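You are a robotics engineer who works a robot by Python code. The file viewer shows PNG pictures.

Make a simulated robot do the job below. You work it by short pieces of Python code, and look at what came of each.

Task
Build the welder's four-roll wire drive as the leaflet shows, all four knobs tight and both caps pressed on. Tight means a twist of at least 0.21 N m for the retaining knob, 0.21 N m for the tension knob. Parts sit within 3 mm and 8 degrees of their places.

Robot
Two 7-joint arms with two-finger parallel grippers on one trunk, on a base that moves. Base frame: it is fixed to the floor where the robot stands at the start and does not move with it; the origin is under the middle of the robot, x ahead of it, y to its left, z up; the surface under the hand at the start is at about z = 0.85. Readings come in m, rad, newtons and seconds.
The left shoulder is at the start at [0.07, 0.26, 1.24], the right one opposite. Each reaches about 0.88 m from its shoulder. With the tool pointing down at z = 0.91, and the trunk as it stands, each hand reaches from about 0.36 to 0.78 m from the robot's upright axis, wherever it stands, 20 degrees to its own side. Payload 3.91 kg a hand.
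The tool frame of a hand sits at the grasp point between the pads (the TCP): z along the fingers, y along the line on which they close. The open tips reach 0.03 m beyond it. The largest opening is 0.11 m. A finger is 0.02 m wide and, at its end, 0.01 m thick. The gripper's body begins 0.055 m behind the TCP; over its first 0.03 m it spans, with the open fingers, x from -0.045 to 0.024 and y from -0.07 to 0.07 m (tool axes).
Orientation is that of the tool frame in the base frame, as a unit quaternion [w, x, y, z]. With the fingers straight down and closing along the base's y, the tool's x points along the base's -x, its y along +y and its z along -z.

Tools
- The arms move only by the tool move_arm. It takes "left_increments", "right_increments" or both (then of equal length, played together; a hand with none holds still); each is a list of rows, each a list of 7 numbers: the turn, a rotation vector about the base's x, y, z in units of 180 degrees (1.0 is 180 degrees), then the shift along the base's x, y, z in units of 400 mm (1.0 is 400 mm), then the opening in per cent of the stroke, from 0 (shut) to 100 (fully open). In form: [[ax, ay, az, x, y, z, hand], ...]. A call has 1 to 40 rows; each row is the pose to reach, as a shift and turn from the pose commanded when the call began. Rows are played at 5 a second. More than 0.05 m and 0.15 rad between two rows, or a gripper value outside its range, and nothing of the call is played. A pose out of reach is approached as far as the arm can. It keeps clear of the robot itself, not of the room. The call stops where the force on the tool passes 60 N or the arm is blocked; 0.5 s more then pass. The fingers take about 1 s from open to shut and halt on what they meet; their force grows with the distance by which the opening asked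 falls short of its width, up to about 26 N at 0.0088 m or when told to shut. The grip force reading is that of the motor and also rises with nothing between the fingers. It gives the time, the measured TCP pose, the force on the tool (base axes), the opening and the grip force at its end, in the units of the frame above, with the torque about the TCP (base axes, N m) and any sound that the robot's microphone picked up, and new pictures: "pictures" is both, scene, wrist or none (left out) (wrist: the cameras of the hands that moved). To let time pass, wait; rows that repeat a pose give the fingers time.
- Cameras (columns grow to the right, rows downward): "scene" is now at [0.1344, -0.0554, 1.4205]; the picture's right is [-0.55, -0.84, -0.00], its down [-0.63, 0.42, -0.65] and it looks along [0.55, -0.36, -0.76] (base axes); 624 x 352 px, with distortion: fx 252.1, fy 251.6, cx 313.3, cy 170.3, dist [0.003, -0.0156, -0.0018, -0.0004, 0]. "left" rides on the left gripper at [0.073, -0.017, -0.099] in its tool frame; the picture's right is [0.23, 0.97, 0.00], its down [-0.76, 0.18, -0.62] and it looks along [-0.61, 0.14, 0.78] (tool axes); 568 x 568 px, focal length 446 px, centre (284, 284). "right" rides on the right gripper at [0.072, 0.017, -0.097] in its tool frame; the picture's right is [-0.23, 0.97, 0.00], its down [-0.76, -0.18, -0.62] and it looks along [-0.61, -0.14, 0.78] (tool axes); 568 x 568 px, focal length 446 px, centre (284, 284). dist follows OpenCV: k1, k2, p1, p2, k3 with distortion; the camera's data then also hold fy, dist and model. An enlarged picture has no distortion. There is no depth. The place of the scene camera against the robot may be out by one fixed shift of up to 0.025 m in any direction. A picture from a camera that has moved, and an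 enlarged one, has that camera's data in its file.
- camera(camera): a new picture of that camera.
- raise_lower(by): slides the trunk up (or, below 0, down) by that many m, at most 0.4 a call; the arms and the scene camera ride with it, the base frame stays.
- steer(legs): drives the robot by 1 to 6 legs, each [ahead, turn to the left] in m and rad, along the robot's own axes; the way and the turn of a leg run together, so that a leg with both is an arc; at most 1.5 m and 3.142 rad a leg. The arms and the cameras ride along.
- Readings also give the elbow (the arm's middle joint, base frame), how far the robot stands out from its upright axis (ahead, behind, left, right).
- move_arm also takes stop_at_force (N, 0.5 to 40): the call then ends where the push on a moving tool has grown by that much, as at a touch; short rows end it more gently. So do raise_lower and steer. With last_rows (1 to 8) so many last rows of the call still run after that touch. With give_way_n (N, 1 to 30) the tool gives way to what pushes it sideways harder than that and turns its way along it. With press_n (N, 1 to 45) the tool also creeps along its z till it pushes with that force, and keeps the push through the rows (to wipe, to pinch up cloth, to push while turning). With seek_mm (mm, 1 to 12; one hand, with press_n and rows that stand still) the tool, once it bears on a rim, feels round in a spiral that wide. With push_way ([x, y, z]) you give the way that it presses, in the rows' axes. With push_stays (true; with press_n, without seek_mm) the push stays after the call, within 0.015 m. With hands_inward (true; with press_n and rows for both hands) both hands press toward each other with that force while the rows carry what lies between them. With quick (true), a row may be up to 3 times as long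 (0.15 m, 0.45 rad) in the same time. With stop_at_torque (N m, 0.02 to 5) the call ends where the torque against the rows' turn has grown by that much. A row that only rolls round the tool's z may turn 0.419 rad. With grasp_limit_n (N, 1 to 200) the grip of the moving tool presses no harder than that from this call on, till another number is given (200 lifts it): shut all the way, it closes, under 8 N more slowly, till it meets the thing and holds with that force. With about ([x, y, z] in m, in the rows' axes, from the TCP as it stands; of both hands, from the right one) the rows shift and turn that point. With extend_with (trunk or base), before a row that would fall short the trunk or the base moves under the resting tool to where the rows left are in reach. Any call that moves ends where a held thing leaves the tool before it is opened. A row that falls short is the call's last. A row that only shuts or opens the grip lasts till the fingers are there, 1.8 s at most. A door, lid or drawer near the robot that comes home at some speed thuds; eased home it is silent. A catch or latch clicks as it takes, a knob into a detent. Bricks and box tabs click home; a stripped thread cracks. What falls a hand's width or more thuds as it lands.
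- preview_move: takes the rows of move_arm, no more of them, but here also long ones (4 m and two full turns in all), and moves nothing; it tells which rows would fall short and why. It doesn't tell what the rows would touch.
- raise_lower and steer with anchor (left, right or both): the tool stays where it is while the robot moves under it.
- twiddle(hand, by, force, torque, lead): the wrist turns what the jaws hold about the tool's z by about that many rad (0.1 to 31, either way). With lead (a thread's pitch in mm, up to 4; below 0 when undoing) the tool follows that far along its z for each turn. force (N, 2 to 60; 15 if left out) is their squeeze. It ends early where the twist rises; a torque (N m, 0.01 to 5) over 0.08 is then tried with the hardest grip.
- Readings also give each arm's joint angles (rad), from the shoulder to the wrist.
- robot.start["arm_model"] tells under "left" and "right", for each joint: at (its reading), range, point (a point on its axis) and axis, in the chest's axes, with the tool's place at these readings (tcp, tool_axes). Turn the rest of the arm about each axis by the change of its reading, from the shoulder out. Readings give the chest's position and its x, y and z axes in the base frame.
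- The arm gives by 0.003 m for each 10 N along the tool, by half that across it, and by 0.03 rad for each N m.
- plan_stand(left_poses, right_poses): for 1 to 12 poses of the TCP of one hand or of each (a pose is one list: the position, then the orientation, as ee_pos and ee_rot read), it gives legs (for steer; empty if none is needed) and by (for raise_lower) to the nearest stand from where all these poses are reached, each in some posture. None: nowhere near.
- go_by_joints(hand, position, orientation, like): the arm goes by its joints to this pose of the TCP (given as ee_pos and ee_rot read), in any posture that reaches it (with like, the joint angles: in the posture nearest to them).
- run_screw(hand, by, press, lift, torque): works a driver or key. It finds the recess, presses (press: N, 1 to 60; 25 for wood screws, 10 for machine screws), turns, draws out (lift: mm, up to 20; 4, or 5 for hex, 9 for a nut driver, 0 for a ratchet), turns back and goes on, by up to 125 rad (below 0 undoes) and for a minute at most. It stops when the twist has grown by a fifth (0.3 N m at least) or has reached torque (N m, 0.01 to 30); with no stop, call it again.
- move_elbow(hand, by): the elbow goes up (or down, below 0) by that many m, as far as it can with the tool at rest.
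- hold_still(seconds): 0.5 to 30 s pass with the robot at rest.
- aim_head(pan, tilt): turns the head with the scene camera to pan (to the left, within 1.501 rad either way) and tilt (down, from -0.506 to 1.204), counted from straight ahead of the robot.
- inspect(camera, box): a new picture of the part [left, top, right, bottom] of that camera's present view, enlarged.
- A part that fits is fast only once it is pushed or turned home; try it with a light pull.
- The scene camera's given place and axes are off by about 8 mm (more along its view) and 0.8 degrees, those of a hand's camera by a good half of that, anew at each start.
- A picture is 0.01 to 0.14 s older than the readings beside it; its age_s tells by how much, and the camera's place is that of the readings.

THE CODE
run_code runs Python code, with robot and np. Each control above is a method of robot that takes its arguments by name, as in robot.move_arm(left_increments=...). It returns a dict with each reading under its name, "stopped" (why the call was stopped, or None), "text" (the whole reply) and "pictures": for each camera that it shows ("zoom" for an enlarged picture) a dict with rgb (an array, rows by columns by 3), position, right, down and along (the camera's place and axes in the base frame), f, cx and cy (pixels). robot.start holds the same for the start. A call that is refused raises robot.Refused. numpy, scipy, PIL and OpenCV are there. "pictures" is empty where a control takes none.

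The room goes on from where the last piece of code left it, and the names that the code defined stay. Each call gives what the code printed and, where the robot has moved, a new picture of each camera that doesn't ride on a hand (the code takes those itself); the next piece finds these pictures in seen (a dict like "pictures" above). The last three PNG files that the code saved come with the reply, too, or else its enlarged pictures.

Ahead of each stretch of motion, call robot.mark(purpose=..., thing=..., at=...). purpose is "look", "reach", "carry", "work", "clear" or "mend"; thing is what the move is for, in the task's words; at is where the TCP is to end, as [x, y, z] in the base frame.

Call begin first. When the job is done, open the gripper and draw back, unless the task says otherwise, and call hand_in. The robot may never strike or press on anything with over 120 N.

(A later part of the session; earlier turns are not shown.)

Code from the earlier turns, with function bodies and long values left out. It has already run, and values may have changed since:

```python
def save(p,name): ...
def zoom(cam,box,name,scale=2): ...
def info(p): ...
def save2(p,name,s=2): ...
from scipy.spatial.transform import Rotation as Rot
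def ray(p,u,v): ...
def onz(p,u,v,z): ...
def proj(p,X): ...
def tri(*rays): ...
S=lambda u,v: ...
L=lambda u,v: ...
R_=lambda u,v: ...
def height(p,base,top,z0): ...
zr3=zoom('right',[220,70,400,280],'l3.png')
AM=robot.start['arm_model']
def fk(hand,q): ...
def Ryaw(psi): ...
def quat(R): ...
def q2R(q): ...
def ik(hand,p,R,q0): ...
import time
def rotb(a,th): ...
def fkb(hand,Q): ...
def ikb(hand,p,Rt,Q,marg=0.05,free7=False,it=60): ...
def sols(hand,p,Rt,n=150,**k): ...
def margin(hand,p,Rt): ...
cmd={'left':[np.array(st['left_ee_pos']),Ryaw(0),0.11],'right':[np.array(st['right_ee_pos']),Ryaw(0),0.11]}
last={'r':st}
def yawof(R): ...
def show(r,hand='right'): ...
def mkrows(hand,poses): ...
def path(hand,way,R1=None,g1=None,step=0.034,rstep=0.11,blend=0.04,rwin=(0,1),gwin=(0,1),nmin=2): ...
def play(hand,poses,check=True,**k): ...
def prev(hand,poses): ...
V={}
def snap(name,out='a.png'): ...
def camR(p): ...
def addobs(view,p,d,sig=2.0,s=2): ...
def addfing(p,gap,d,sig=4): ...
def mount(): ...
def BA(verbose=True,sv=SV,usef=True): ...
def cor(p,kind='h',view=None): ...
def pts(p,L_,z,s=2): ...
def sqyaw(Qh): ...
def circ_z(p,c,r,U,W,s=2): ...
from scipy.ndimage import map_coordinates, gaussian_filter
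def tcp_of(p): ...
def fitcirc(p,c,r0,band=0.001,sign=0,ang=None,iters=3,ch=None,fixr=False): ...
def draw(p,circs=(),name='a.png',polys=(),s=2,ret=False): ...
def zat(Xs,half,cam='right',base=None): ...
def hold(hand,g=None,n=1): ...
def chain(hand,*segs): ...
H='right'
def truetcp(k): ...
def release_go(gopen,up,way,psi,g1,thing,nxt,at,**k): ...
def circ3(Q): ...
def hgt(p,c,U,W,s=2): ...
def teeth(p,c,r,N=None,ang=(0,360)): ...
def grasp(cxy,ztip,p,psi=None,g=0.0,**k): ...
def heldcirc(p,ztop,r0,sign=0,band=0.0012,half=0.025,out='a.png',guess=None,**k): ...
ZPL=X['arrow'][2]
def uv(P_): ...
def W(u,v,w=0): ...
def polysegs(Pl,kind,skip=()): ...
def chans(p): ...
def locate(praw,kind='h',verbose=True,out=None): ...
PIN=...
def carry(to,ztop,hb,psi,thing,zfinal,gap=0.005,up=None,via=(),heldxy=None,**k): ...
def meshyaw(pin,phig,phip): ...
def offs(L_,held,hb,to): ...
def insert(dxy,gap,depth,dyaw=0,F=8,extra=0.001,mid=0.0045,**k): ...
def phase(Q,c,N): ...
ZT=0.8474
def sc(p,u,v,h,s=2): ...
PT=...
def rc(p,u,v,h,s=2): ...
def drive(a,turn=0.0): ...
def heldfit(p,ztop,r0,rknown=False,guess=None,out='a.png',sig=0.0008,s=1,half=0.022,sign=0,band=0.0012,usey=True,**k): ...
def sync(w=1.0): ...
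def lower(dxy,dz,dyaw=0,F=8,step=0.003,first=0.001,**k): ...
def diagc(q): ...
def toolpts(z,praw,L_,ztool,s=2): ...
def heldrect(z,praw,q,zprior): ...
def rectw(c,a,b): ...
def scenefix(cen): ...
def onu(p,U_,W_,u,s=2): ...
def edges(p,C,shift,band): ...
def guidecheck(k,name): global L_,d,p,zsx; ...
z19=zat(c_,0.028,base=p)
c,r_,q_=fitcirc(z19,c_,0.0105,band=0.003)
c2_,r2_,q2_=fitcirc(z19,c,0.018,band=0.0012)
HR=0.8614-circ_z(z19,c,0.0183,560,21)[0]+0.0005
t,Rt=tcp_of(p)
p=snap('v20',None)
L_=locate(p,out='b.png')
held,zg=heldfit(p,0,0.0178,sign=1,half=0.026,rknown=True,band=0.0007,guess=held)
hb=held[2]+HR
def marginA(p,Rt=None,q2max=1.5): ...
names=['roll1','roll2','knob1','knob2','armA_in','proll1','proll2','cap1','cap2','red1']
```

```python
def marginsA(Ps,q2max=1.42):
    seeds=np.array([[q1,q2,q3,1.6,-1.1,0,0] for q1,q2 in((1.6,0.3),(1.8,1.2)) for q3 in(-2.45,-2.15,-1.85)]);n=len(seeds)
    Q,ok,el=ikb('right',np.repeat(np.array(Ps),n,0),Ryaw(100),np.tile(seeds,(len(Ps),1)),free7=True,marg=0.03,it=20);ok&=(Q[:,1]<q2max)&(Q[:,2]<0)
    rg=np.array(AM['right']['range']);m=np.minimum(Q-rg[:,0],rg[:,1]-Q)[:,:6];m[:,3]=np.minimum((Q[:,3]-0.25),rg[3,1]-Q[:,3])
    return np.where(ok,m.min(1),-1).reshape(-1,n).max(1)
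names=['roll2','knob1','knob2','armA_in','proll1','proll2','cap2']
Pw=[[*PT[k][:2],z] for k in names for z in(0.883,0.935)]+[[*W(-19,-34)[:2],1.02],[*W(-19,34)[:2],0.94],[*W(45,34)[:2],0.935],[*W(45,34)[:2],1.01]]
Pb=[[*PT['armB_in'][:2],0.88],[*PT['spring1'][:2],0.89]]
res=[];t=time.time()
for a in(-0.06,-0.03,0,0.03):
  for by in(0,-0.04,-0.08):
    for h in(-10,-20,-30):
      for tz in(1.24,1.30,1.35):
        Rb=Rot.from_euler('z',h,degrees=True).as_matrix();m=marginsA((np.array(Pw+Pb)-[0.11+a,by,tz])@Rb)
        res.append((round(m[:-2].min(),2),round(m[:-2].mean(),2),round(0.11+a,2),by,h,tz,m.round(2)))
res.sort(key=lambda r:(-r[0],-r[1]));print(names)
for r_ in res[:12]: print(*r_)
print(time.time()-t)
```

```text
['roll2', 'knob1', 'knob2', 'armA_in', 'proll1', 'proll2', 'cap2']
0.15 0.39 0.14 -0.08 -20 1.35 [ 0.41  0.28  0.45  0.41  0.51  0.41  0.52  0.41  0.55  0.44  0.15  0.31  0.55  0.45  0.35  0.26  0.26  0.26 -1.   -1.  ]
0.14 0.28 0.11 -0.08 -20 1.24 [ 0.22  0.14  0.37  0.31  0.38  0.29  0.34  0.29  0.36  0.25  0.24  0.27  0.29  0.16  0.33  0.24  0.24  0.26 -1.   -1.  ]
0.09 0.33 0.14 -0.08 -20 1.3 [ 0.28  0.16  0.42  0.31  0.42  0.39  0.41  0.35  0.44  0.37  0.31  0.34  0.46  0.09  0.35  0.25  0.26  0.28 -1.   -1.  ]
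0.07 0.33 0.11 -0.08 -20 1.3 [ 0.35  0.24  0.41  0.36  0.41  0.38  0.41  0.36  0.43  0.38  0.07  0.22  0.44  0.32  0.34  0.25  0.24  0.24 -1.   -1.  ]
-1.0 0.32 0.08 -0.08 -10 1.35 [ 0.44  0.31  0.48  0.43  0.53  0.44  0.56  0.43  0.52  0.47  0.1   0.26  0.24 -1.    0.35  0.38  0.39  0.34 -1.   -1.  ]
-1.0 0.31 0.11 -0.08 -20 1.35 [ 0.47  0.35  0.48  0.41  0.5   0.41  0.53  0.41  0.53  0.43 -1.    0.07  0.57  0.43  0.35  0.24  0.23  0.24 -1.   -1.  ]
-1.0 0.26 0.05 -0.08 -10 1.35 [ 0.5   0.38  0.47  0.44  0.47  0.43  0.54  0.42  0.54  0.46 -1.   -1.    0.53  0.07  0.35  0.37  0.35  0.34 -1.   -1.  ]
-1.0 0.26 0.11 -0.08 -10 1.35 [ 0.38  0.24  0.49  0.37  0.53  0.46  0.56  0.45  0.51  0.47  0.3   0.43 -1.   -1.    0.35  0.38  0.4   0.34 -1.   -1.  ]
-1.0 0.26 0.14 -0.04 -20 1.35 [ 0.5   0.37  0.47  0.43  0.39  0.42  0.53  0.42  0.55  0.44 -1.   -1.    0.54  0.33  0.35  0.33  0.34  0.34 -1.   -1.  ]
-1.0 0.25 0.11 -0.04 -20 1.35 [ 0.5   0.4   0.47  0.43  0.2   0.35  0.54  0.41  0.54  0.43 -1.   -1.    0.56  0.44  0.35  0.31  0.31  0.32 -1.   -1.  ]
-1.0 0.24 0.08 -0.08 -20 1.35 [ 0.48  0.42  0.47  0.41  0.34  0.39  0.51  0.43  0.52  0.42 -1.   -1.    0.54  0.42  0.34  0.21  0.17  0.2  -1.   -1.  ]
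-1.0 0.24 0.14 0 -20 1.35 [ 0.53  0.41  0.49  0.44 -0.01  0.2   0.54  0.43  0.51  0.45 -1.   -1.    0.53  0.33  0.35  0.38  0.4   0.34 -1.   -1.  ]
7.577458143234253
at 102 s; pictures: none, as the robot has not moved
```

```python
names=['roll2','knob1','knob2','armA_in','proll1','proll2','cap2','cap1','armB_in','spring1','spring2','red2']
Pw=[[*PT[k][:2],z] for k in names for z in(0.883,0.935)]+[[*W(-19,-34)[:2],1.02],[*W(-19,34)[:2],0.94],[*W(45,34)[:2],0.935],[*W(45,34)[:2],1.01]]
print(names,'sRhi sL armL armLhi')
for bx,h,tz in[(0.11,-15,1.28),(0.11,-20,1.28),(0.11,-20,1.31),(0.125,-20,1.28),(0.125,-24,1.28),(0.11,4,1.28),(0.125,0,1.28),(0.125,4,1.28),(0.15,2,1.28)]:
    Rb=Rot.from_euler('z',h,degrees=True).as_matrix();m=marginsA((np.array(Pw)-[bx,0,tz])@Rb)
    print(bx,h,tz,np.minimum(m[:-4:2],m[1:-4:2]).round(2),m[-4:].round(2))
c0=cmd[H][0]
Rg=Ryaw(70);tg_=np.r_[PIN['sL'][:2]-(Rg@np.r_[held[:2],0])[:2],PIN['sL'][2]+hb]
ps=path(H,[[c0[0]+0.003,c0[1]+0.005,0.93],[0.49,-0.42,1.0],[*tg_[:2],1.01],tg_],R1=Rg,step=0.036,blend=0.04);ps+=[ps[-1]]
r=prev(H,ps);print(np.array([q[0] for q in ps]).round(3).T)
```

```text
['roll2', 'knob1', 'knob2', 'armA_in', 'proll1', 'proll2', 'cap2', 'cap1', 'armB_in', 'spring1', 'spring2', 'red2'] sRhi sL armL armLhi
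0.11 -15 1.28 [ 0.25  0.3   0.23  0.3   0.33 -1.   -1.    0.38 -1.    0.05 -1.   -1.  ] [0.32 0.35 0.36 0.3 ]
0.11 -20 1.28 [ 0.28  0.34 -1.    0.33  0.34 -1.    0.26  0.4  -1.   -1.   -1.   -1.  ] [0.32 0.34 0.35 0.3 ]
0.11 -20 1.31 [ 0.36  0.36 -1.    0.39  0.34 -1.    0.36  0.4  -1.   -1.   -1.   -1.  ] [0.33 0.36 0.37 0.31]
0.125 -20 1.28 [ 0.28  0.33  0.14  0.32  0.35 -1.    0.07  0.39 -1.   -1.   -1.   -1.  ] [0.32 0.35 0.35 0.3 ]
0.125 -24 1.28 [ 0.29  0.37 -1.    0.34  0.35 -1.    0.29  0.39 -1.   -1.   -1.   -1.  ] [0.32 0.34 0.34 0.3 ]
0.11 4 1.28 [-1.   -1.   -1.   -1.   -1.    0.1  -1.    0.25  0.25  0.32 -1.    0.08] [0.09 0.31 0.38 0.3 ]
0.125 0 1.28 [-1.   -1.    0.26 -1.   -1.    0.13 -1.    0.27  0.16  0.25 -1.   -1.  ] [0.1  0.32 0.38 0.31]
0.125 4 1.28 [-1.   -1.   -1.   -1.   -1.    0.15 -1.    0.24  0.28  0.3   0.2   0.3 ] [0.03 0.26 0.38 0.31]
0.15 2 1.28 [-1.   -1.   -1.   -1.   -1.    0.3  -1.    0.24  0.26  0.24  0.34  0.35] [-1.    0.2   0.38  0.32]
18 rows; preview: every row is in reach
[[ 0.464  0.465  0.468  0.473  0.477  0.482  0.486  0.491  0.496  0.501  0.506  0.511  0.517  0.522  0.525  0.525  0.525  0.525]
 [-0.578 -0.576 -0.564 -0.535 -0.505 -0.474 -0.443 -0.411 -0.378 -0.344 -0.311 -0.277 -0.244 -0.21  -0.185 -0.184 -0.184 -0.184]
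 [ 0.888  0.905  0.93   0.947  0.961  0.975  0.989  0.998  1.002  1.003  1.005  1.006  1.007  1.008  0.998  0.981  0.976  0.976]]
at 102 s; pictures: scene
```

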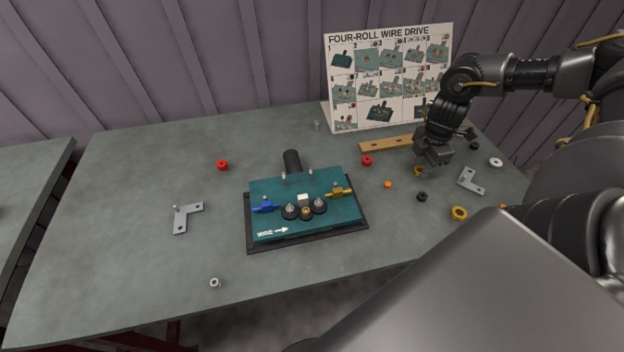

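```python
robot.mark(purpose='carry',thing='drive roll',at=[*PIN['sL'][:2],ZPL+0.01+hb])
r=play(H,ps)
p=snap('v20',None);L_=locate(p,out='b.png')
held,zg=heldfit(p,0,0.0178,sign=1,half=0.026,rknown=True,band=0.0007,guess=held);hb=held[2]+HR
d=offs(L_,held,hb,W(-18.86,33.9,23))
zf=L_['fix'](zg);cs,rs,qs=fitcirc(zf,PIN['sL'],0.003,band=0.001,sign=1);print('stud',1000*(cs-PIN['sL']),rs,qs)
```

```text
t 106.3 stop None | pos [0.5258, -0.1825, 0.9777] d(mm) [0.3 1.6 2. ] yaw 70.0 dR(deg) [-0.23  0.12  0.05] 
   F [-0.9, 0.8, -1.3] T [0.01, 0.02, -0.03] gap 0.0349 gf 25.3 q [1.916, 0.44, -2.021, 2.243, -1.15, 0.068, 2.086]
   > right joints allow a turn about the tool's z of: [0.873, -5.061]
cam in tool [ 0.0709  0.0158 -0.0964] [-0.6092 -0.1424  0.7801] [-0.2258  0.9742  0.0014]
locate rot [-0.08 -0.05  0.07] shift [-0.01 -1.11  0.82] sd [0.17 0.18 0.16] n 160 med|r| 0.1 ['arrow', 'plate0', 'plate2', 'plate3']
held (mm) [-0.53  0.15 21.38] z by prior/y/r [np.float64(21.5), np.float64(22.2), np.float64(21.2)] r 17.82 q 0.76
target - part foot (mm) [ -0.95  -0.87 -15.94]  true-cmd [0.9 1.  1.7]
stud [-0.2177 -0.0619  0.    ] 0.0029681037773431752 0.6666666666666666
at 106 s; pictures: scene, b.png, a.png
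```

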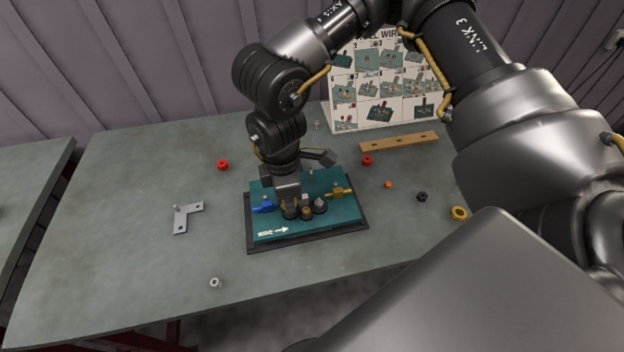

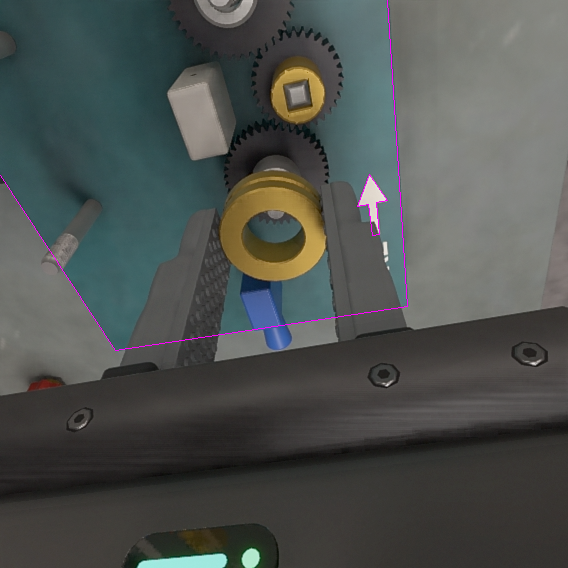

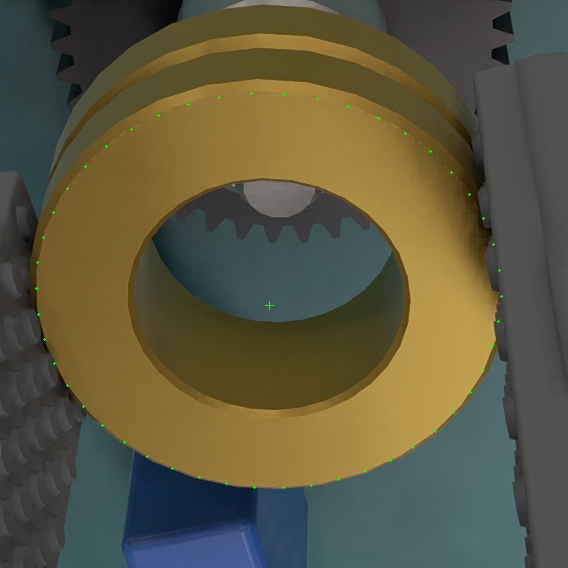

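```python
cmd[H][0]=L_['t'].copy()
r=insert(d+[-0.0001,0,0],-d[2],0.013,mid=0.0025)
p=snap('v21',None);L_=locate(p);h2,zg=heldfit(p,0,0.0178,sign=1,half=0.026,rknown=True,band=0.0007,guess=held);d=offs(L_,h2,h2[2]+HR,W(-18.86,33.9,10))
```

```text
t 108.6 stop None | pos [0.525, -0.1835, 0.9469] d(mm) [-0.3  0.5 -0.6] yaw 70.0 dR(deg) [-0.16  0.03  0.05] 
   F [0.6, 0.7, 3.0] T [0.05, -0.08, 0.01] gap 0.0349 gf 26.0 q [1.847, 0.433, -2.046, 2.224, -1.141, -0.009, 2.07]
   > right joints allow a turn about the tool's z of: [0.873, -5.061]
cam in tool [ 0.0715  0.017  -0.0979] [-0.6072 -0.14    0.7821] [-0.2246  0.9744  0.0002]
locate rot [-0.09 -0.12  0.04] shift [ 1.07 -0.52  0.93] sd [0.16 0.21 0.18] n 103 med|r| 0.09 ['arrow', 'plate0', 'plate2']
held (mm) [-0.49  0.2  21.36] z by prior/y/r [np.float64(21.4), np.float64(22.5), np.float64(21.2)] r 17.82 q 0.74
target - part foot (mm) [ 0.23 -0.13  0.39]  true-cmd [-0.1  0.2  0.6]
at 109 s; pictures: scene, a.png
```

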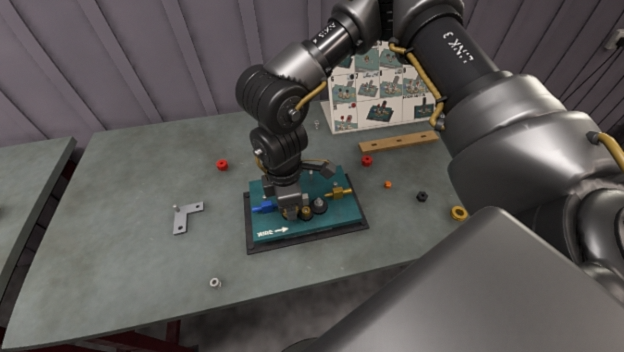

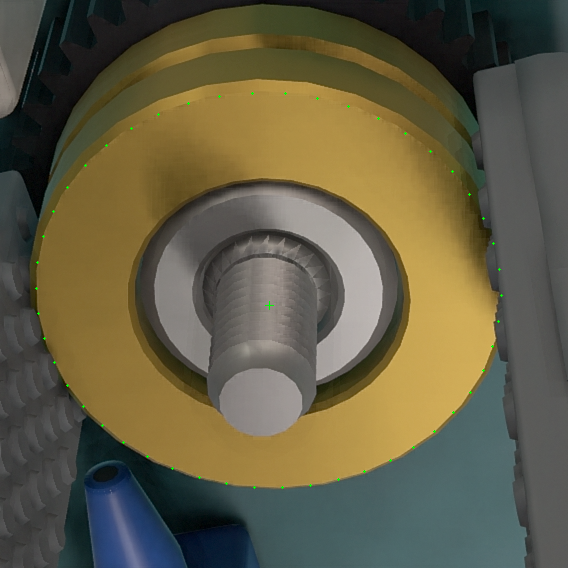

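```python
sync(0.5)
c0=cmd[H][0].copy()
robot.mark(purpose='clear',thing='drive roll',at=[c0[0],c0[1],c0[2]+0.043])
r=play(H,hold(H,0.046))
def trunk(by):
    r=robot.raise_lower(by=by)
    for h in cmd: cmd[h][0]=cmd[h][0]+[0,0,by]
    show(r);print('chest',r['chest position']);return r
r=trunk(0.043)
c_=np.r_[PT['roll2'][:2],ZT+HR]
robot.mark(purpose='reach',thing='second drive roll',at=[*c_[:2],0.884])
r=drive(0.0,np.radians(-15));sync(0.7)
ps=path(H,[[0.43,-0.40,0.985],[*c_[:2],0.96],[*c_[:2],0.93]],R1=Ryaw(70),g1=0.052,step=0.036,gwin=(0,0.4))
if 'every row' in prev(H,ps)['text']:
    r=play(H,ps);p=snap('v22',None)
    z22=zat(c_,0.03,base=p);c,r_,q_=fitcirc(z22,c_,0.0178,band=0.004,ch=(1,0,-1),sign=1);c,r_,q_=fitcirc(z22,c,0.0178,band=0.0008,sign=1);print(c,r_,q_);draw(z22,[(c,r_)],'a.png',s=1)
```

```text
t 109.6 stop None | pos [0.5249, -0.1836, 0.9467] d(mm) [-0.2  0.1 -0.5] yaw 70.0 dR(deg) [-0.15  0.11  0.02] 
   F [-0.3, 0.5, 0.5] T [0.02, 0.03, 0.01] gap 0.0462 gf 0.0 q [1.845, 0.433, -2.046, 2.224, -1.141, -0.009, 2.07]
   > right joints allow a turn about the tool's z of: [0.873, -5.061]
t 110.8 stop None | pos [0.526, -0.183, 0.9905] d(mm) [0.9 0.7 0.3] yaw 70.0 dR(deg) [-0.15  0.11  0.02] 
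   F [0.8, -0.5, -0.5] T [0.01, 0.0, 0.01] gap 0.0462 gf 0.1 q [1.848, 0.433, -2.044, 2.224, -1.141, -0.005, 2.072]
chest [0.1147, -0.0016, 1.27]
t 112.2 stop None | pos [0.463, -0.282, 0.9905] d(mm) [-0.5 -1.1 -0.2] yaw 55.2 dR(deg) [-0.13  0.12  0.13] 
   F [-0.5, 0.0, 0.5] T [-0.02, 0.0, -0.01] gap 0.0462 gf 0.1 q [1.848, 0.433, -2.044, 2.225, -1.141, -0.005, 2.073]
chest [0.114  0.0011 1.2705] heading -14.97254194141341 [0.1131, -0.0011, -0.27]
13 rows; preview: every row is in reach
t 115.3 stop None | pos [0.3137, -0.5506, 0.9295] d(mm) [ 0.5 -2.7 -0.5] yaw 70.0 dR(deg) [ 0.23 -0.12  0.05] 
   F [-0.6, 0.2, 1.1] T [-0.03, -0.02, 0.03] gap 0.0519 gf 0.0 q [1.829, 1.358, -2.208, 2.157, -1.215, -0.161, 0.834]
   > right joints allow a turn about the tool's z of: [2.094, -3.84]
cam in tool [ 0.0704  0.0157 -0.0972] [-0.6054 -0.1393  0.7837] [-0.2244  0.9744 -0.0001]
[ 0.3104 -0.5478  0.8615] 0.0177669466712342 0.9666666666666667
at 115 s; pictures: scene, a.png
```

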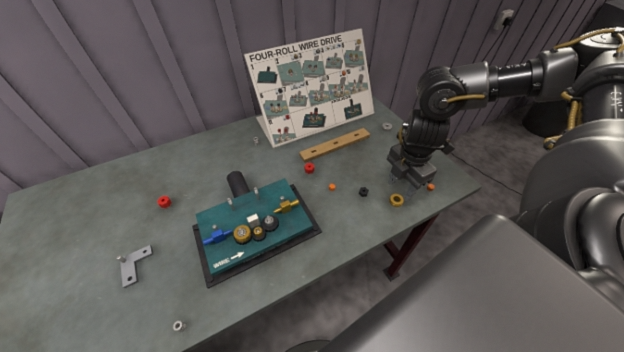

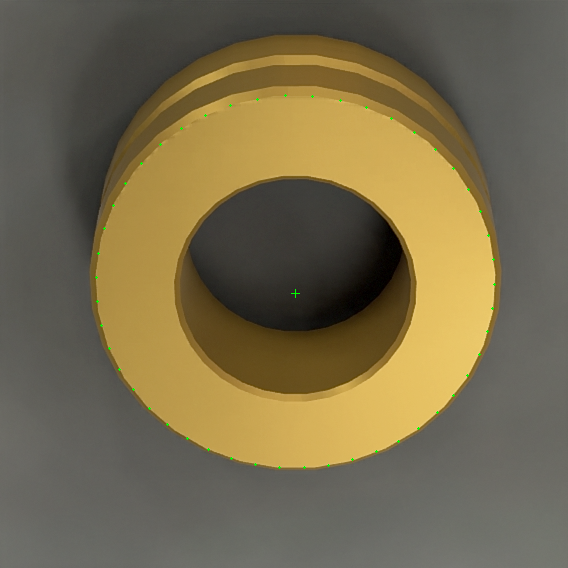

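```python
def carry2(to,zfoot,hb,psi,thing,zfinal,via,h=None,**k):
    Rg=Ryaw(psi);hh=np.r_[(held if h is None else h)[:2],0];tg_=np.r_[np.array(to[:2])-(Rg@hh)[:2],zfoot+hb]
    robot.mark(purpose='carry',thing=thing,at=[float(tg_[0]),float(tg_[1]),float(zfinal+hb)])
    c0=cmd[H][0];way=[np.r_[c0[:2],via[0]]]+[np.array(w,float) for w in via[1:-1]]+[np.r_[tg_[:2],via[-1]],tg_]
    kw=dict(step=0.036,blend=0.04,rwin=(0.12,0.85));kw.update(k)
    ps=path(H,way,R1=Rg,**kw);ps+=[ps[-1]]
    r=prev(H,ps)
    if 'every row' not in r['text']: raise RuntimeError('out of reach')
    return play(H,ps)
def midsync(p):
    t,Rt=tcp_of(p);cmd[H][0]=(t+np.array(last['r']['right_ee_pos']))/2
sync(0.5)
r=grasp(c,ZT+0.0035,V['v22']['p'],psi=70)
p=snap('g_r2',None)
held,zg=heldfit(p,ZT+HR,0.0178,sign=1,half=0.026,rknown=True,band=0.0012,out=None);hb=held[2]+HR;midsync(p)
r=carry2(PIN['sR'],PIN['sR'][2]-0.002,hb,70,'second drive roll',ZPL+0.01,[0.93,[0.42,-0.39,1.0],1.005])
p=snap('v23',None);L_=locate(p,out='b.png')
held,zg=heldfit(p,0,0.0178,sign=1,half=0.026,rknown=True,band=0.0007,guess=held);hb=held[2]+HR
d=offs(L_,held,hb,W(-18.86,-33.9,23))
zf=L_['fix'](zg);cs,rs,qs=fitcirc(zf,PIN['sR'],0.003,band=0.001,sign=1);print('stud',1000*(cs-PIN['sR']),rs,qs)
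```

```text
t 117.3 stop None | pos [0.3084, -0.5477, 0.8825] d(mm) [-1.4 -0.5 -1.8] yaw 70.0 dR(deg) [ 0.16 -0.03  0.05] 
   F [0.6, -0.9, -0.1] T [0.02, 0.02, 0.04] gap 0.0361 gf 26.0 q [1.71, 1.328, -2.243, 2.112, -1.082, -0.234, 0.796]
   > right joints allow a turn about the tool's z of: [2.094, -3.665]
cam in tool [ 0.0695  0.0144 -0.0992] [-0.6065 -0.1425  0.7821] [-0.2281  0.9736  0.0005]
held (mm) [ 0.7   0.2  22.39] z by prior/y/r [np.float64(21.8), np.float64(23.5), np.float64(22.3)] r 17.81 q 0.77
16 rows; preview: every row is in reach
t 121.0 stop None | pos [0.5018, -0.2458, 0.9756] d(mm) [-0.3  0.6  1. ] yaw 70.0 dR(deg) [-0.07  0.09 -0.04] 
   F [-0.8, -0.1, -0.2] T [-0.01, 0.0, 0.03] gap 0.0358 gf 25.8 q [1.773, 0.323, -1.97, 2.058, -1.189, 0.019, 1.784]
   > right joints allow a turn about the tool's z of: [1.222, -4.887]
cam in tool [ 0.0709  0.0161 -0.0985] [-0.6061 -0.1432  0.7823] [-0.2275  0.9738  0.0019]
locate rot [ 0.04 -0.03 -0.05] shift [ 0.82 -0.31 -0.59] sd [0.36 0.75 0.19] n 84 med|r| 0.07 ['plate0', 'plate2']
held (mm) [ 0.29  0.07 22.77] z by prior/y/r [np.float64(22.4), np.float64(23.2), np.float64(22.8)] r 17.8 q 0.66
target - part foot (mm) [ -1.07  -0.88 -12.93]  true-cmd [0.8 0.6 1.2]
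stud [0.039  0.3723 0.    ] 0.002956925397189889 0.9111111111111111
at 121 s; pictures: scene, b.png, a.png
```

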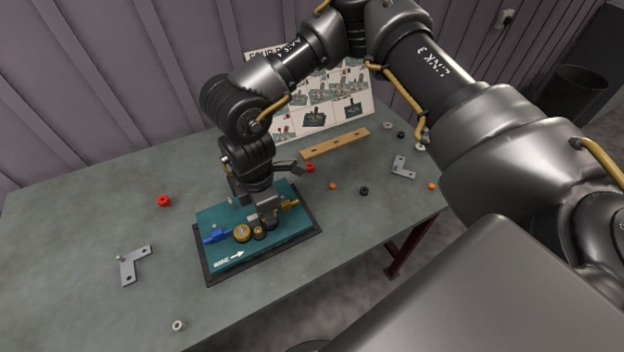

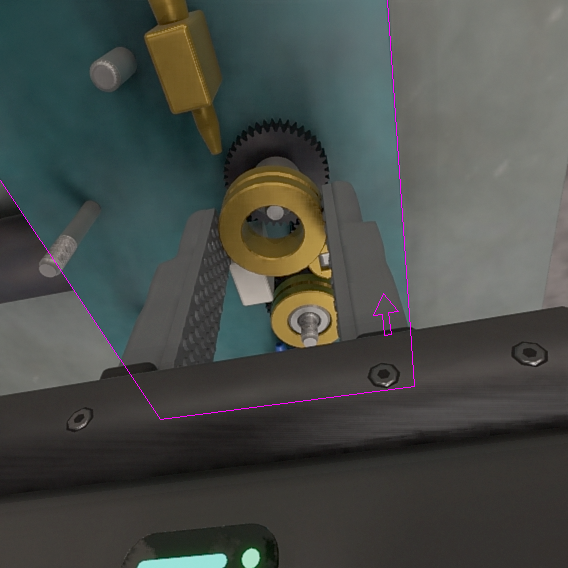

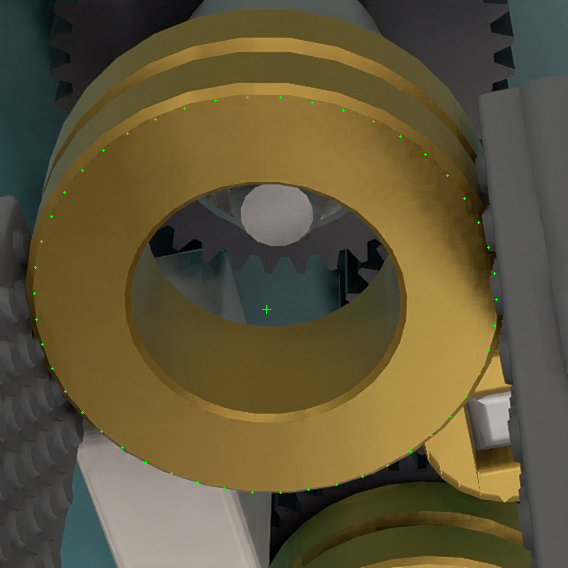

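```python
d=d+(cs-PIN['sR']);cmd[H][0]=L_['t'].copy()
r=insert(d,-d[2],0.013,mid=0.0025)
print('foot over gear',1000*(r['right_ee_pos'][2]-hb-ZPL-0.01))
p=snap('v24',None);h2,zg=heldfit(p,0,0.0178,sign=1,half=0.026,rknown=True,band=0.0007,guess=held)
```

```text
t 123.5 stop None | pos [0.5016, -0.2471, 0.948] d(mm) [-0.3 -0.7 -0.9] yaw 70.0 dR(deg) [-0.07  0.09 -0.04] 
   F [0.0, 2.1, 0.4] T [0.06, -0.01, 0.02] gap 0.0358 gf 26.2 q [1.716, 0.319, -1.995, 2.032, -1.173, -0.04, 1.759]
   > right joints allow a turn about the tool's z of: [1.222, -4.887]
foot over gear -1.8817682370371094
cam in tool [ 0.0707  0.0177 -0.0981] [-0.6086 -0.1417  0.7806] [-0.2265  0.974   0.    ]
held (mm) [ 0.27  0.12 22.73] z by prior/y/r [np.float64(22.8), np.float64(23.4), np.float64(22.6)] r 17.82 q 0.73
at 123 s; pictures: scene, a.png
```

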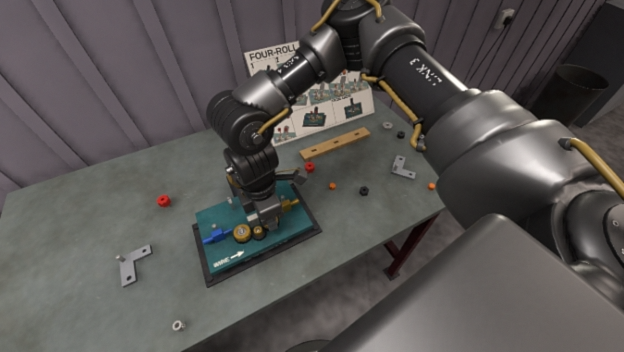

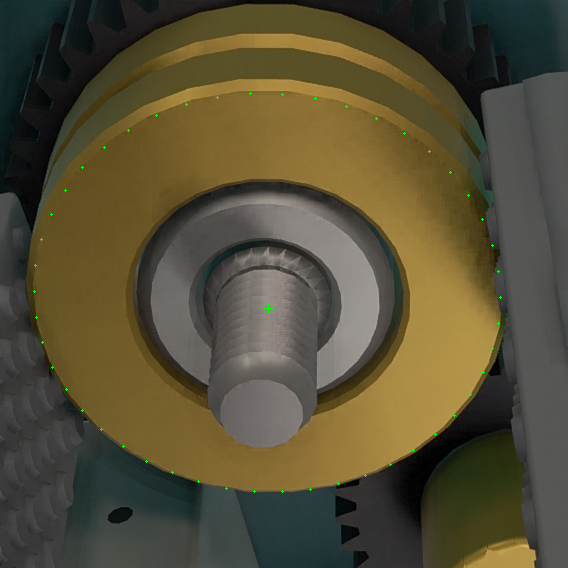

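```python
def lobes(p,c,r,N,band=0.002):
    """outline of a lobed top: phase of the lobes from the radial brightness/colour change"""
    th=np.radians(np.arange(0,360,1.));im=np.asarray(p['rgb']).astype(float)
    uv_=proj(p,np.array(c)+np.c_[r*np.cos(th),r*np.sin(th),0*th])-0.5;I=np.stack([map_coordinates(im[...,k],[uv_[:,1],uv_[:,0]],order=1) for k in range(3)],1)
    uv0=proj(p,np.array(c)+0.75*np.c_[r*np.cos(th),r*np.sin(th),0*th])-0.5;I0=np.stack([map_coordinates(im[...,k],[uv0[:,1],uv0[:,0]],order=1) for k in range(3)],1)
    Dd=np.minimum(np.linalg.norm(I-I0,axis=1),15);F=-(Dd*np.exp(1j*N*th)).sum();return np.degrees(np.angle(F))/N,abs(F)/360
cv0=cor(zr3,view='v0');k1=np.r_[PT['knob1'][:2],ZT+0.021];k1=onz(cv0,572/2,170/2,k1[2])
Qk=pts(cv0,[(570,80),(650,124),(649,215),(571,257),(496,214),(497,125)],k1[2]);lb=phase(Qk,k1,6);print(k1,lb,np.linalg.norm(Qk-k1,axis=1),lobes(cv0,k1,0.014,6))
psi=lb+60*round((150-lb)/60);print(psi)
sync(0.5)
r=release_go(0.046,1.0,[[0.43,-0.42,0.99],[*k1[:2],0.965],[*k1[:2],0.937]],psi,0.044,'second drive roll','retaining knob',[*k1[:2],0.89],rstep=0.125,rwin=(0.12,0.95))
p=snap('v25',None);z25=zat(k1,0.024,base=p);c,r_,q_=fitcirc(z25,k1,0.0043,band=0.003,sign=-1);print(c,r_,q_,lobes(z25,c,0.014,6));draw(z25,[(c,r_),(c,0.015)],'a.png')
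zsk=zat(k1,0.03,cam='scene');draw(zsk,[(c,r_)],'b.png',s=1)
```

```text
[ 0.3982 -0.5076  0.8684] -12.0434242746987 [0.0137 0.0141 0.0147 0.0139 0.014  0.0141] (np.float64(-17.74089028769357), np.float64(0.3941769172399899))
167.9565757253013
t 124.2 stop None | pos [0.5018, -0.2471, 0.9478] d(mm) [ 0.1 -0.4 -0.6] yaw 70.0 dR(deg) [ 0.13  0.02 -0.02] 
   F [0.0, -0.4, -0.9] T [0.01, 0.0, -0.01] gap 0.0455 gf 0.0 q [1.714, 0.319, -1.995, 2.03, -1.173, -0.04, 1.759]
   > right joints allow a turn about the tool's z of: [1.222, -4.887]
20 rows; preview: every row is in reach
t 128.6 stop None | pos [0.3965, -0.5083, 0.9385] d(mm) [-1.7 -0.7  1.5] yaw 168.1 dR(deg) [0.24 0.09 0.11] 
   F [-0.2, -0.5, 0.2] T [-0.02, -0.01, -0.01] gap 0.045 gf 0.1 q [1.796, 1.082, -2.149, 2.082, -1.189, -0.084, -0.675]
   > right joints allow a turn about the tool's z of: [3.665, -2.269]
cam in tool [ 0.0737  0.0161 -0.0957] [-0.6082 -0.1405  0.7812] [-0.2271  0.9739 -0.0015]
[ 0.3978 -0.5095  0.8684] 0.004332775690256604 1.0 (np.float64(-19.826867639555832), np.float64(0.558248121793076))
at 129 s; pictures: scene, a.png, b.png
```

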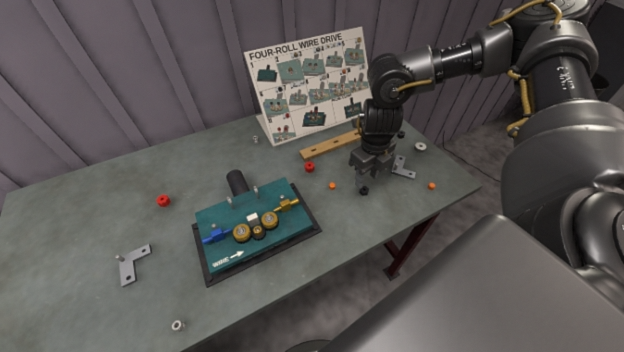

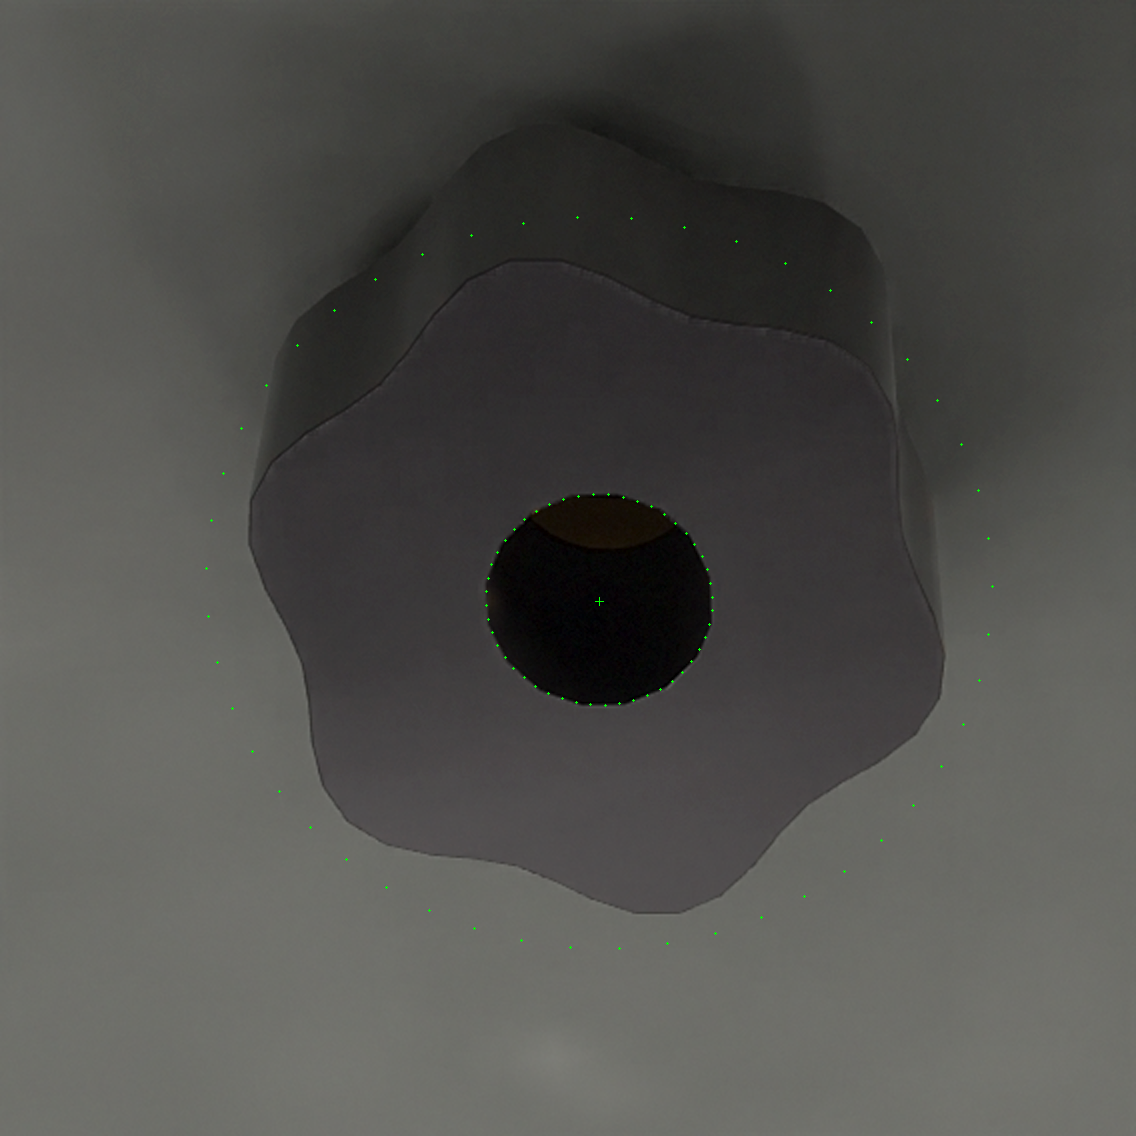

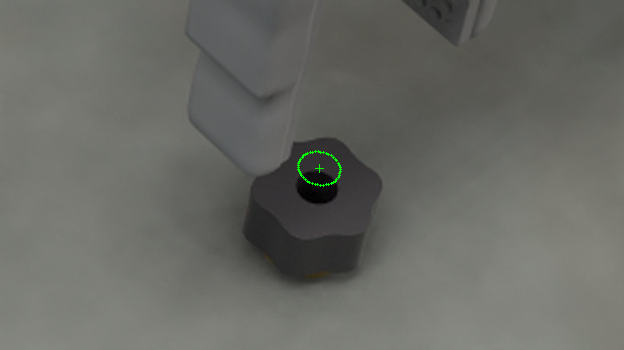

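```python
HK=0.020;ck=onz(z25,*proj(z25,c)[0],ZT+HK)
Qk=pts(z25,[(532,259),(869,364),(941,690),(668,914),(345,818),(250,515)],ZT+HK);lb=phase(Qk,ck,6);print(lb,np.linalg.norm(Qk-ck,axis=1))
print('body height',ZT+HK-hgt(z25,Qk[0],541,123)[0])
psi=lb+60*round((168-lb)/60);sync(0.5)
r=grasp(ck,ZT+HK-0.011,V['v25']['p'],psi=psi)
p=snap('g_k1',None)
held,zg=heldfit(p,ZT+HK,0.0043,sign=-1,half=0.02,band=0.002);midsync(p)
```

```text
-12.293578587341225 [0.0137 0.0139 0.0138 0.0138 0.0138 0.0137]
body height 0.013730086981593503
t 130.5 stop None | pos [0.3981, -0.5063, 0.8888] d(mm) [ 2.   2.  -0.7] yaw 168.1 dR(deg) [-0.13 -0.1   0.36] 
   F [-0.5, 0.1, 0.8] T [0.01, 0.0, -0.04] gap 0.0269 gf 25.7 q [1.663, 1.058, -2.161, 2.014, -1.087, -0.171, -0.726]
   > right joints allow a turn about the tool's z of: [3.665, -2.269]
cam in tool [ 0.0704  0.0185 -0.0995] [-0.6074 -0.1415  0.7816] [-0.2288  0.9736 -0.0016]
held (mm) [-1.76  0.2  23.63] z by prior/y/r [np.float64(22.3), np.float64(24.7)] r 4.42 q 1.0
at 131 s; pictures: scene, a.png
```

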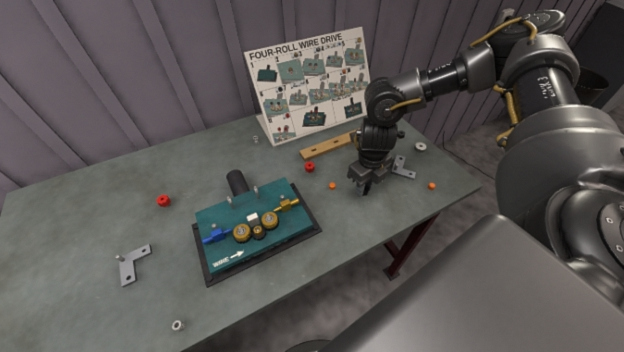

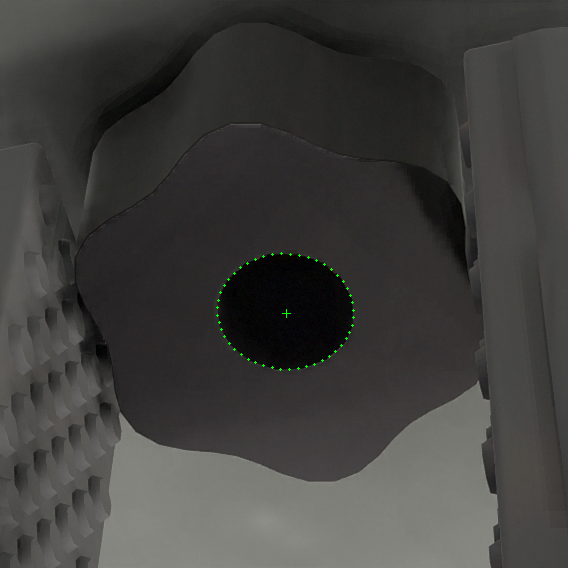

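```python
HK=0.018
held,zg=heldfit(p,ZT+HK,0.0044,sign=-1,half=0.02,band=0.002,out=None);hb=held[2]+HK
r=carry2(PIN['sL'],PIN['sL'][2]+0.005,hb,185,'retaining knob',ZPL+0.024,[0.94,[0.45,-0.38,1.005],1.012])
p=snap('v26',None);L_=locate(p,out='b.png')
held,zg=heldfit(p,0,0.0044,sign=-1,half=0.02,guess=held,out=None);hb=held[2]+HK
d=offs(L_,held,hb,PIN['sL'])
zsx=scenefix(PIN['sL']);ft=L_['t']+L_['R']@held
draw(zsx,[(ft,0.0044),(ft+[0,0,-HK],0.0105,(255,0,0)),(PIN['sR'],0.003)],'a.png')
```

```text
held (mm) [-2.33  0.03 24.55] z by prior/y/r [np.float64(24.3), np.float64(24.7)] r 4.45 q 1.0
16 rows; preview: every row is in reach
t 134.1 stop None | pos [0.5264, -0.1823, 0.9863] d(mm) [-1.4  1.  -1.4] yaw 184.9 dR(deg) [-0.1  -0.23 -0.07] 
   F [0.4, 0.7, 0.2] T [-0.04, 0.02, -0.02] gap 0.0269 gf 25.4 q [1.777, 0.157, -1.911, 1.932, -1.215, 0.082, -0.168]
   > right joints allow a turn about the tool's z of: [3.142, -2.967]
cam in tool [ 0.072   0.0167 -0.0983] [-0.61   -0.1419  0.7796] [-0.2264  0.974   0.0001]
locate rot [-0.04  0.03 -0.03] shift [ 0.86 -0.09 -0.38] sd [0.2  0.25 0.16] n 114 med|r| 0.08 ['arrow', 'plate0', 'plate1', 'plate3']
held (mm) [-2.37  0.02 24.7 ] z by prior/y/r [np.float64(24.5), np.float64(24.8)] r 4.45 q 0.97
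target - part foot (mm) [ 0.27 -0.29 -3.96]  true-cmd [-0.2  0.4 -0.9]
locate rot [-0.02  0.12  0.  ] shift [-0.31 -0.82 -2.17] sd [0.77 0.58 0.37] n 97 med|r| 0.14 ['plate1', 'plate3']
at 134 s; pictures: scene, b.png, a.png
```

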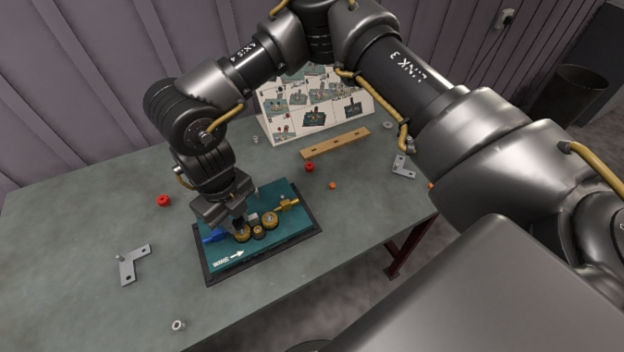

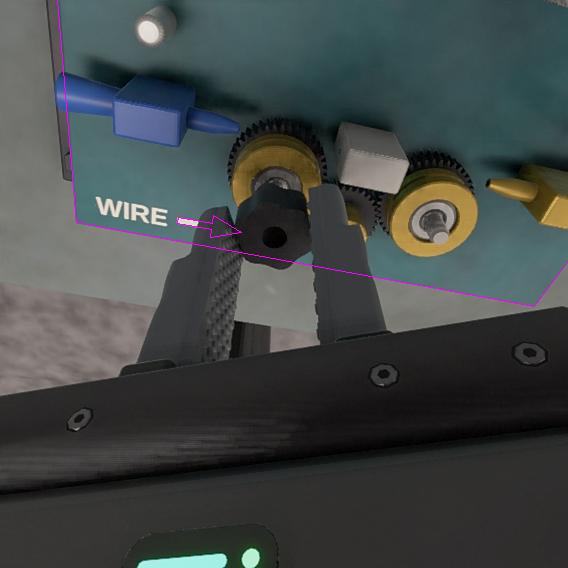

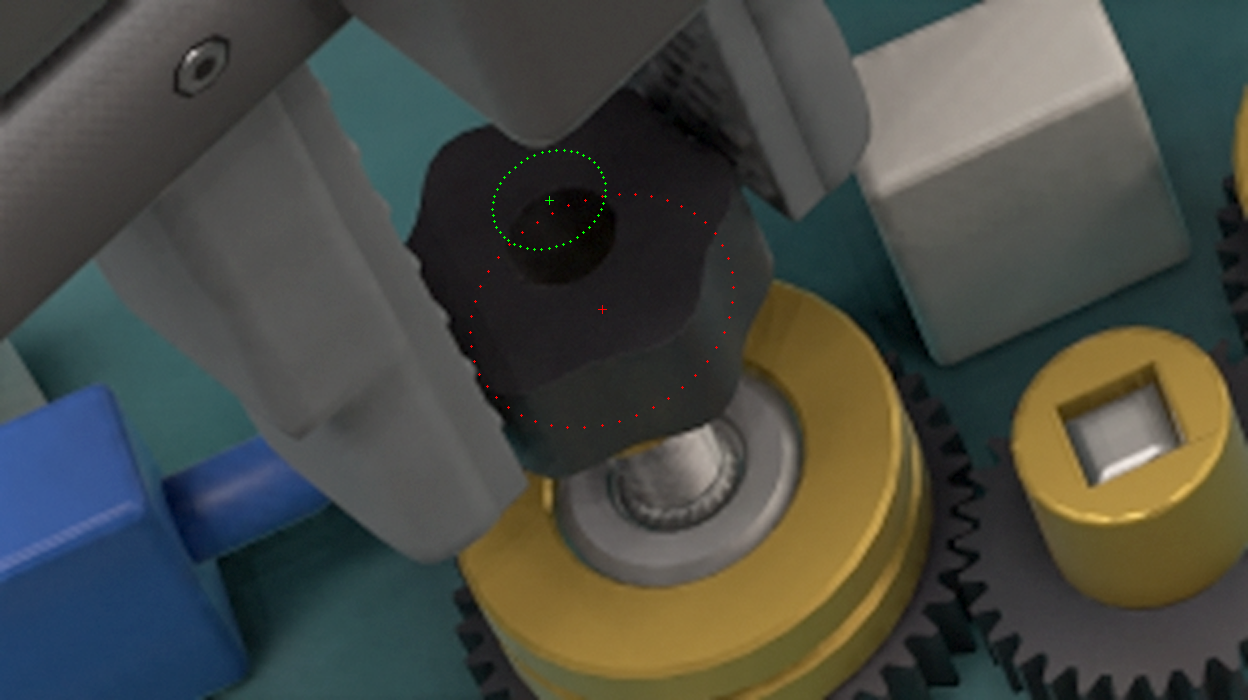

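```python
cmd[H][0]=L_['t'].copy()
r=insert(d,-d[2],0.012,mid=0.0016,F=6,extra=0)
p=snap('v27',None);L_=locate(p);h2,zg=heldfit(p,0,0.00445,rknown=True,sign=-1,half=0.02,guess=held)
d=offs(L_,h2,h2[2]+HK,PIN['sL'])
```

```text
t 135.7 stop stopped in row 6 (right hand): the force on the tool changed by as much as was asked; the commanded pose now lies on the row's line, as far along as the tool got | pos [0.5268, -0.1856, 0.9837] d(mm) [-1.1 -2.4 12.9] yaw 184.9 dR(deg) [-0.1  -0.23 -0.07] 
   F [0.7, 0.4, 0.2] T [0.0, -0.01, -0.02] gap 0.0269 gf 25.8 q [1.768, 0.157, -1.915, 1.927, -1.213, 0.073, -0.173]
   > right joints allow a turn about the tool's z of: [3.142, -2.967]
   > stopped in row 6 (right hand): the force on the tool changed by as much as was asked; the commanded pose now lies on the row's line, as far along as the tool got
cam in tool [ 0.0741  0.0146 -0.0973] [-0.6082 -0.1421  0.7809] [-0.2283  0.9736 -0.0006]
locate rot [-0.01  0.06  0.07] shift [-0.84  0.07 -0.65] sd [0.2  0.25 0.16] n 110 med|r| 0.09 ['arrow', 'plate0', 'plate1', 'plate3']
held (mm) [-2.28 -0.01 24.68] z by prior/y/r [np.float64(24.7), np.float64(24.6), np.float64(24.7)] r 4.45 q 0.89
target - part foot (mm) [-0.53  0.63 -0.02]  true-cmd [ 1.4  1.7 -0.9]
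at 136 s; pictures: scene, a.png
```

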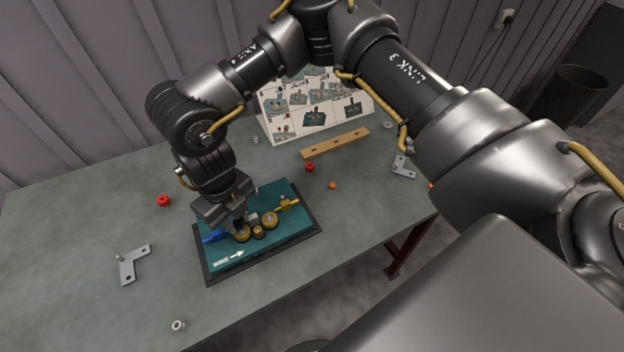

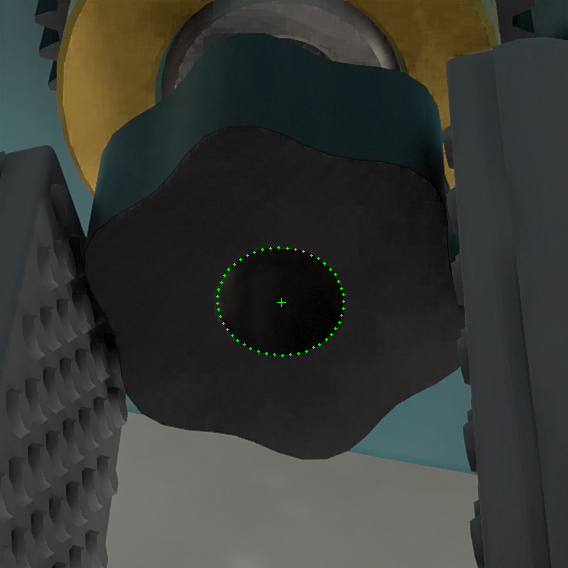

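```python
cmd[H][0]=L_['t'].copy()
c0,Rc,g=cmd[H];tg_=c0+np.r_[d[:2],0]
r=play(H,[(tg_,Rc,g)]*5,press_n=5)
p=snap('v28',None);L_=locate(p);h2,zg=heldfit(p,0,0.00445,rknown=True,sign=-1,half=0.02,guess=held,out=None)
d=offs(L_,h2,h2[2]+HK,PIN['sL'])
```

```text
t 137.0 stop None | pos [0.5267, -0.1839, 0.9758] d(mm) [-1.  -0.7 -7. ] yaw 184.9 dR(deg) [-0.1  -0.23 -0.07] 
   F [-1.5, 0.0, 0.1] T [0.01, 0.04, -0.01] gap 0.0269 gf 25.9 q [1.756, 0.155, -1.92, 1.925, -1.21, 0.063, -0.173]
   > right joints allow a turn about the tool's z of: [3.142, -2.967]
cam in tool [ 0.0719  0.0169 -0.0978] [-0.6085 -0.1428  0.7805] [-0.2287  0.9735 -0.0002]
locate rot [0.02 0.03 0.05] shift [0.12 1.26 1.41] sd [0.2  0.25 0.16] n 114 med|r| 0.09 ['arrow', 'plate0', 'plate1', 'plate3']
held (mm) [-2.38 -0.   24.81] z by prior/y/r [np.float64(24.7), np.float64(24.8), np.float64(25.1)] r 4.44 q 0.9
target - part foot (mm) [0.7  0.03 5.45]  true-cmd [0.4 0.6 1.7]
at 137 s; pictures: scene, 291_zoom.png
```

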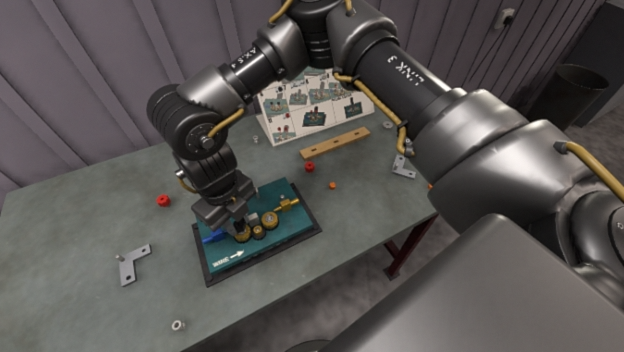

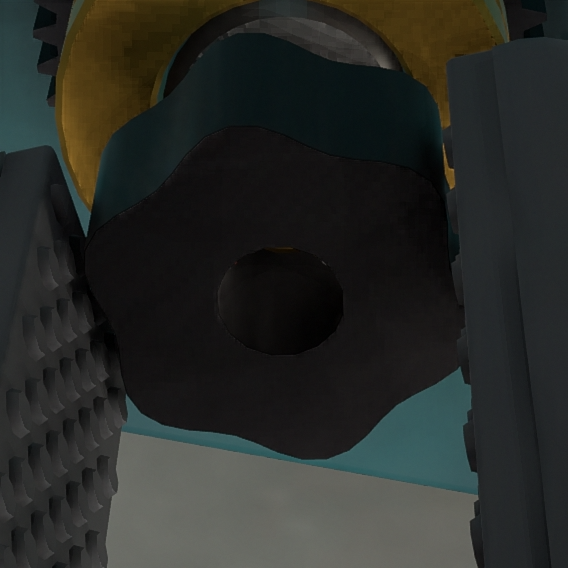

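```python
r=play(H,hold(H,n=5),press_n=5)
p=snap('v29',None);L_=locate(p);h2,zg=heldfit(p,0,0.00445,rknown=True,sign=-1,half=0.02,guess=held)
d=offs(L_,h2,h2[2]+HK,PIN['sL'])
```

```text
t 138.2 stop None | pos [0.5263, -0.1836, 0.9723] d(mm) [-0.4  0.3 -3.5] yaw 184.9 dR(deg) [ 0.   -0.11 -0.07] 
   F [-1.9, 1.0, 5.5] T [0.04, 0.11, 0.0] gap 0.0269 gf 26.3 q [1.745, 0.154, -1.925, 1.916, -1.206, 0.056, -0.18]
   > right joints allow a turn about the tool's z of: [3.142, -2.967]
cam in tool [ 0.0729  0.0161 -0.0971] [-0.6089 -0.1406  0.7807] [-0.2254  0.9742 -0.0005]
locate rot [ 0.    0.07 -0.06] shift [-0.67  0.76  0.64] sd [0.19 0.24 0.16] n 106 med|r| 0.09 ['arrow', 'plate0', 'plate1', 'plate3']
held (mm) [-2.31  0.02 24.86] z by prior/y/r [np.float64(24.7), np.float64(25.0), np.float64(24.9)] r 4.45 q 0.89
target - part foot (mm) [ 1.14 -0.56 10.44]  true-cmd [0.4 0.9 0.2]
at 138 s; pictures: scene, a.png
```

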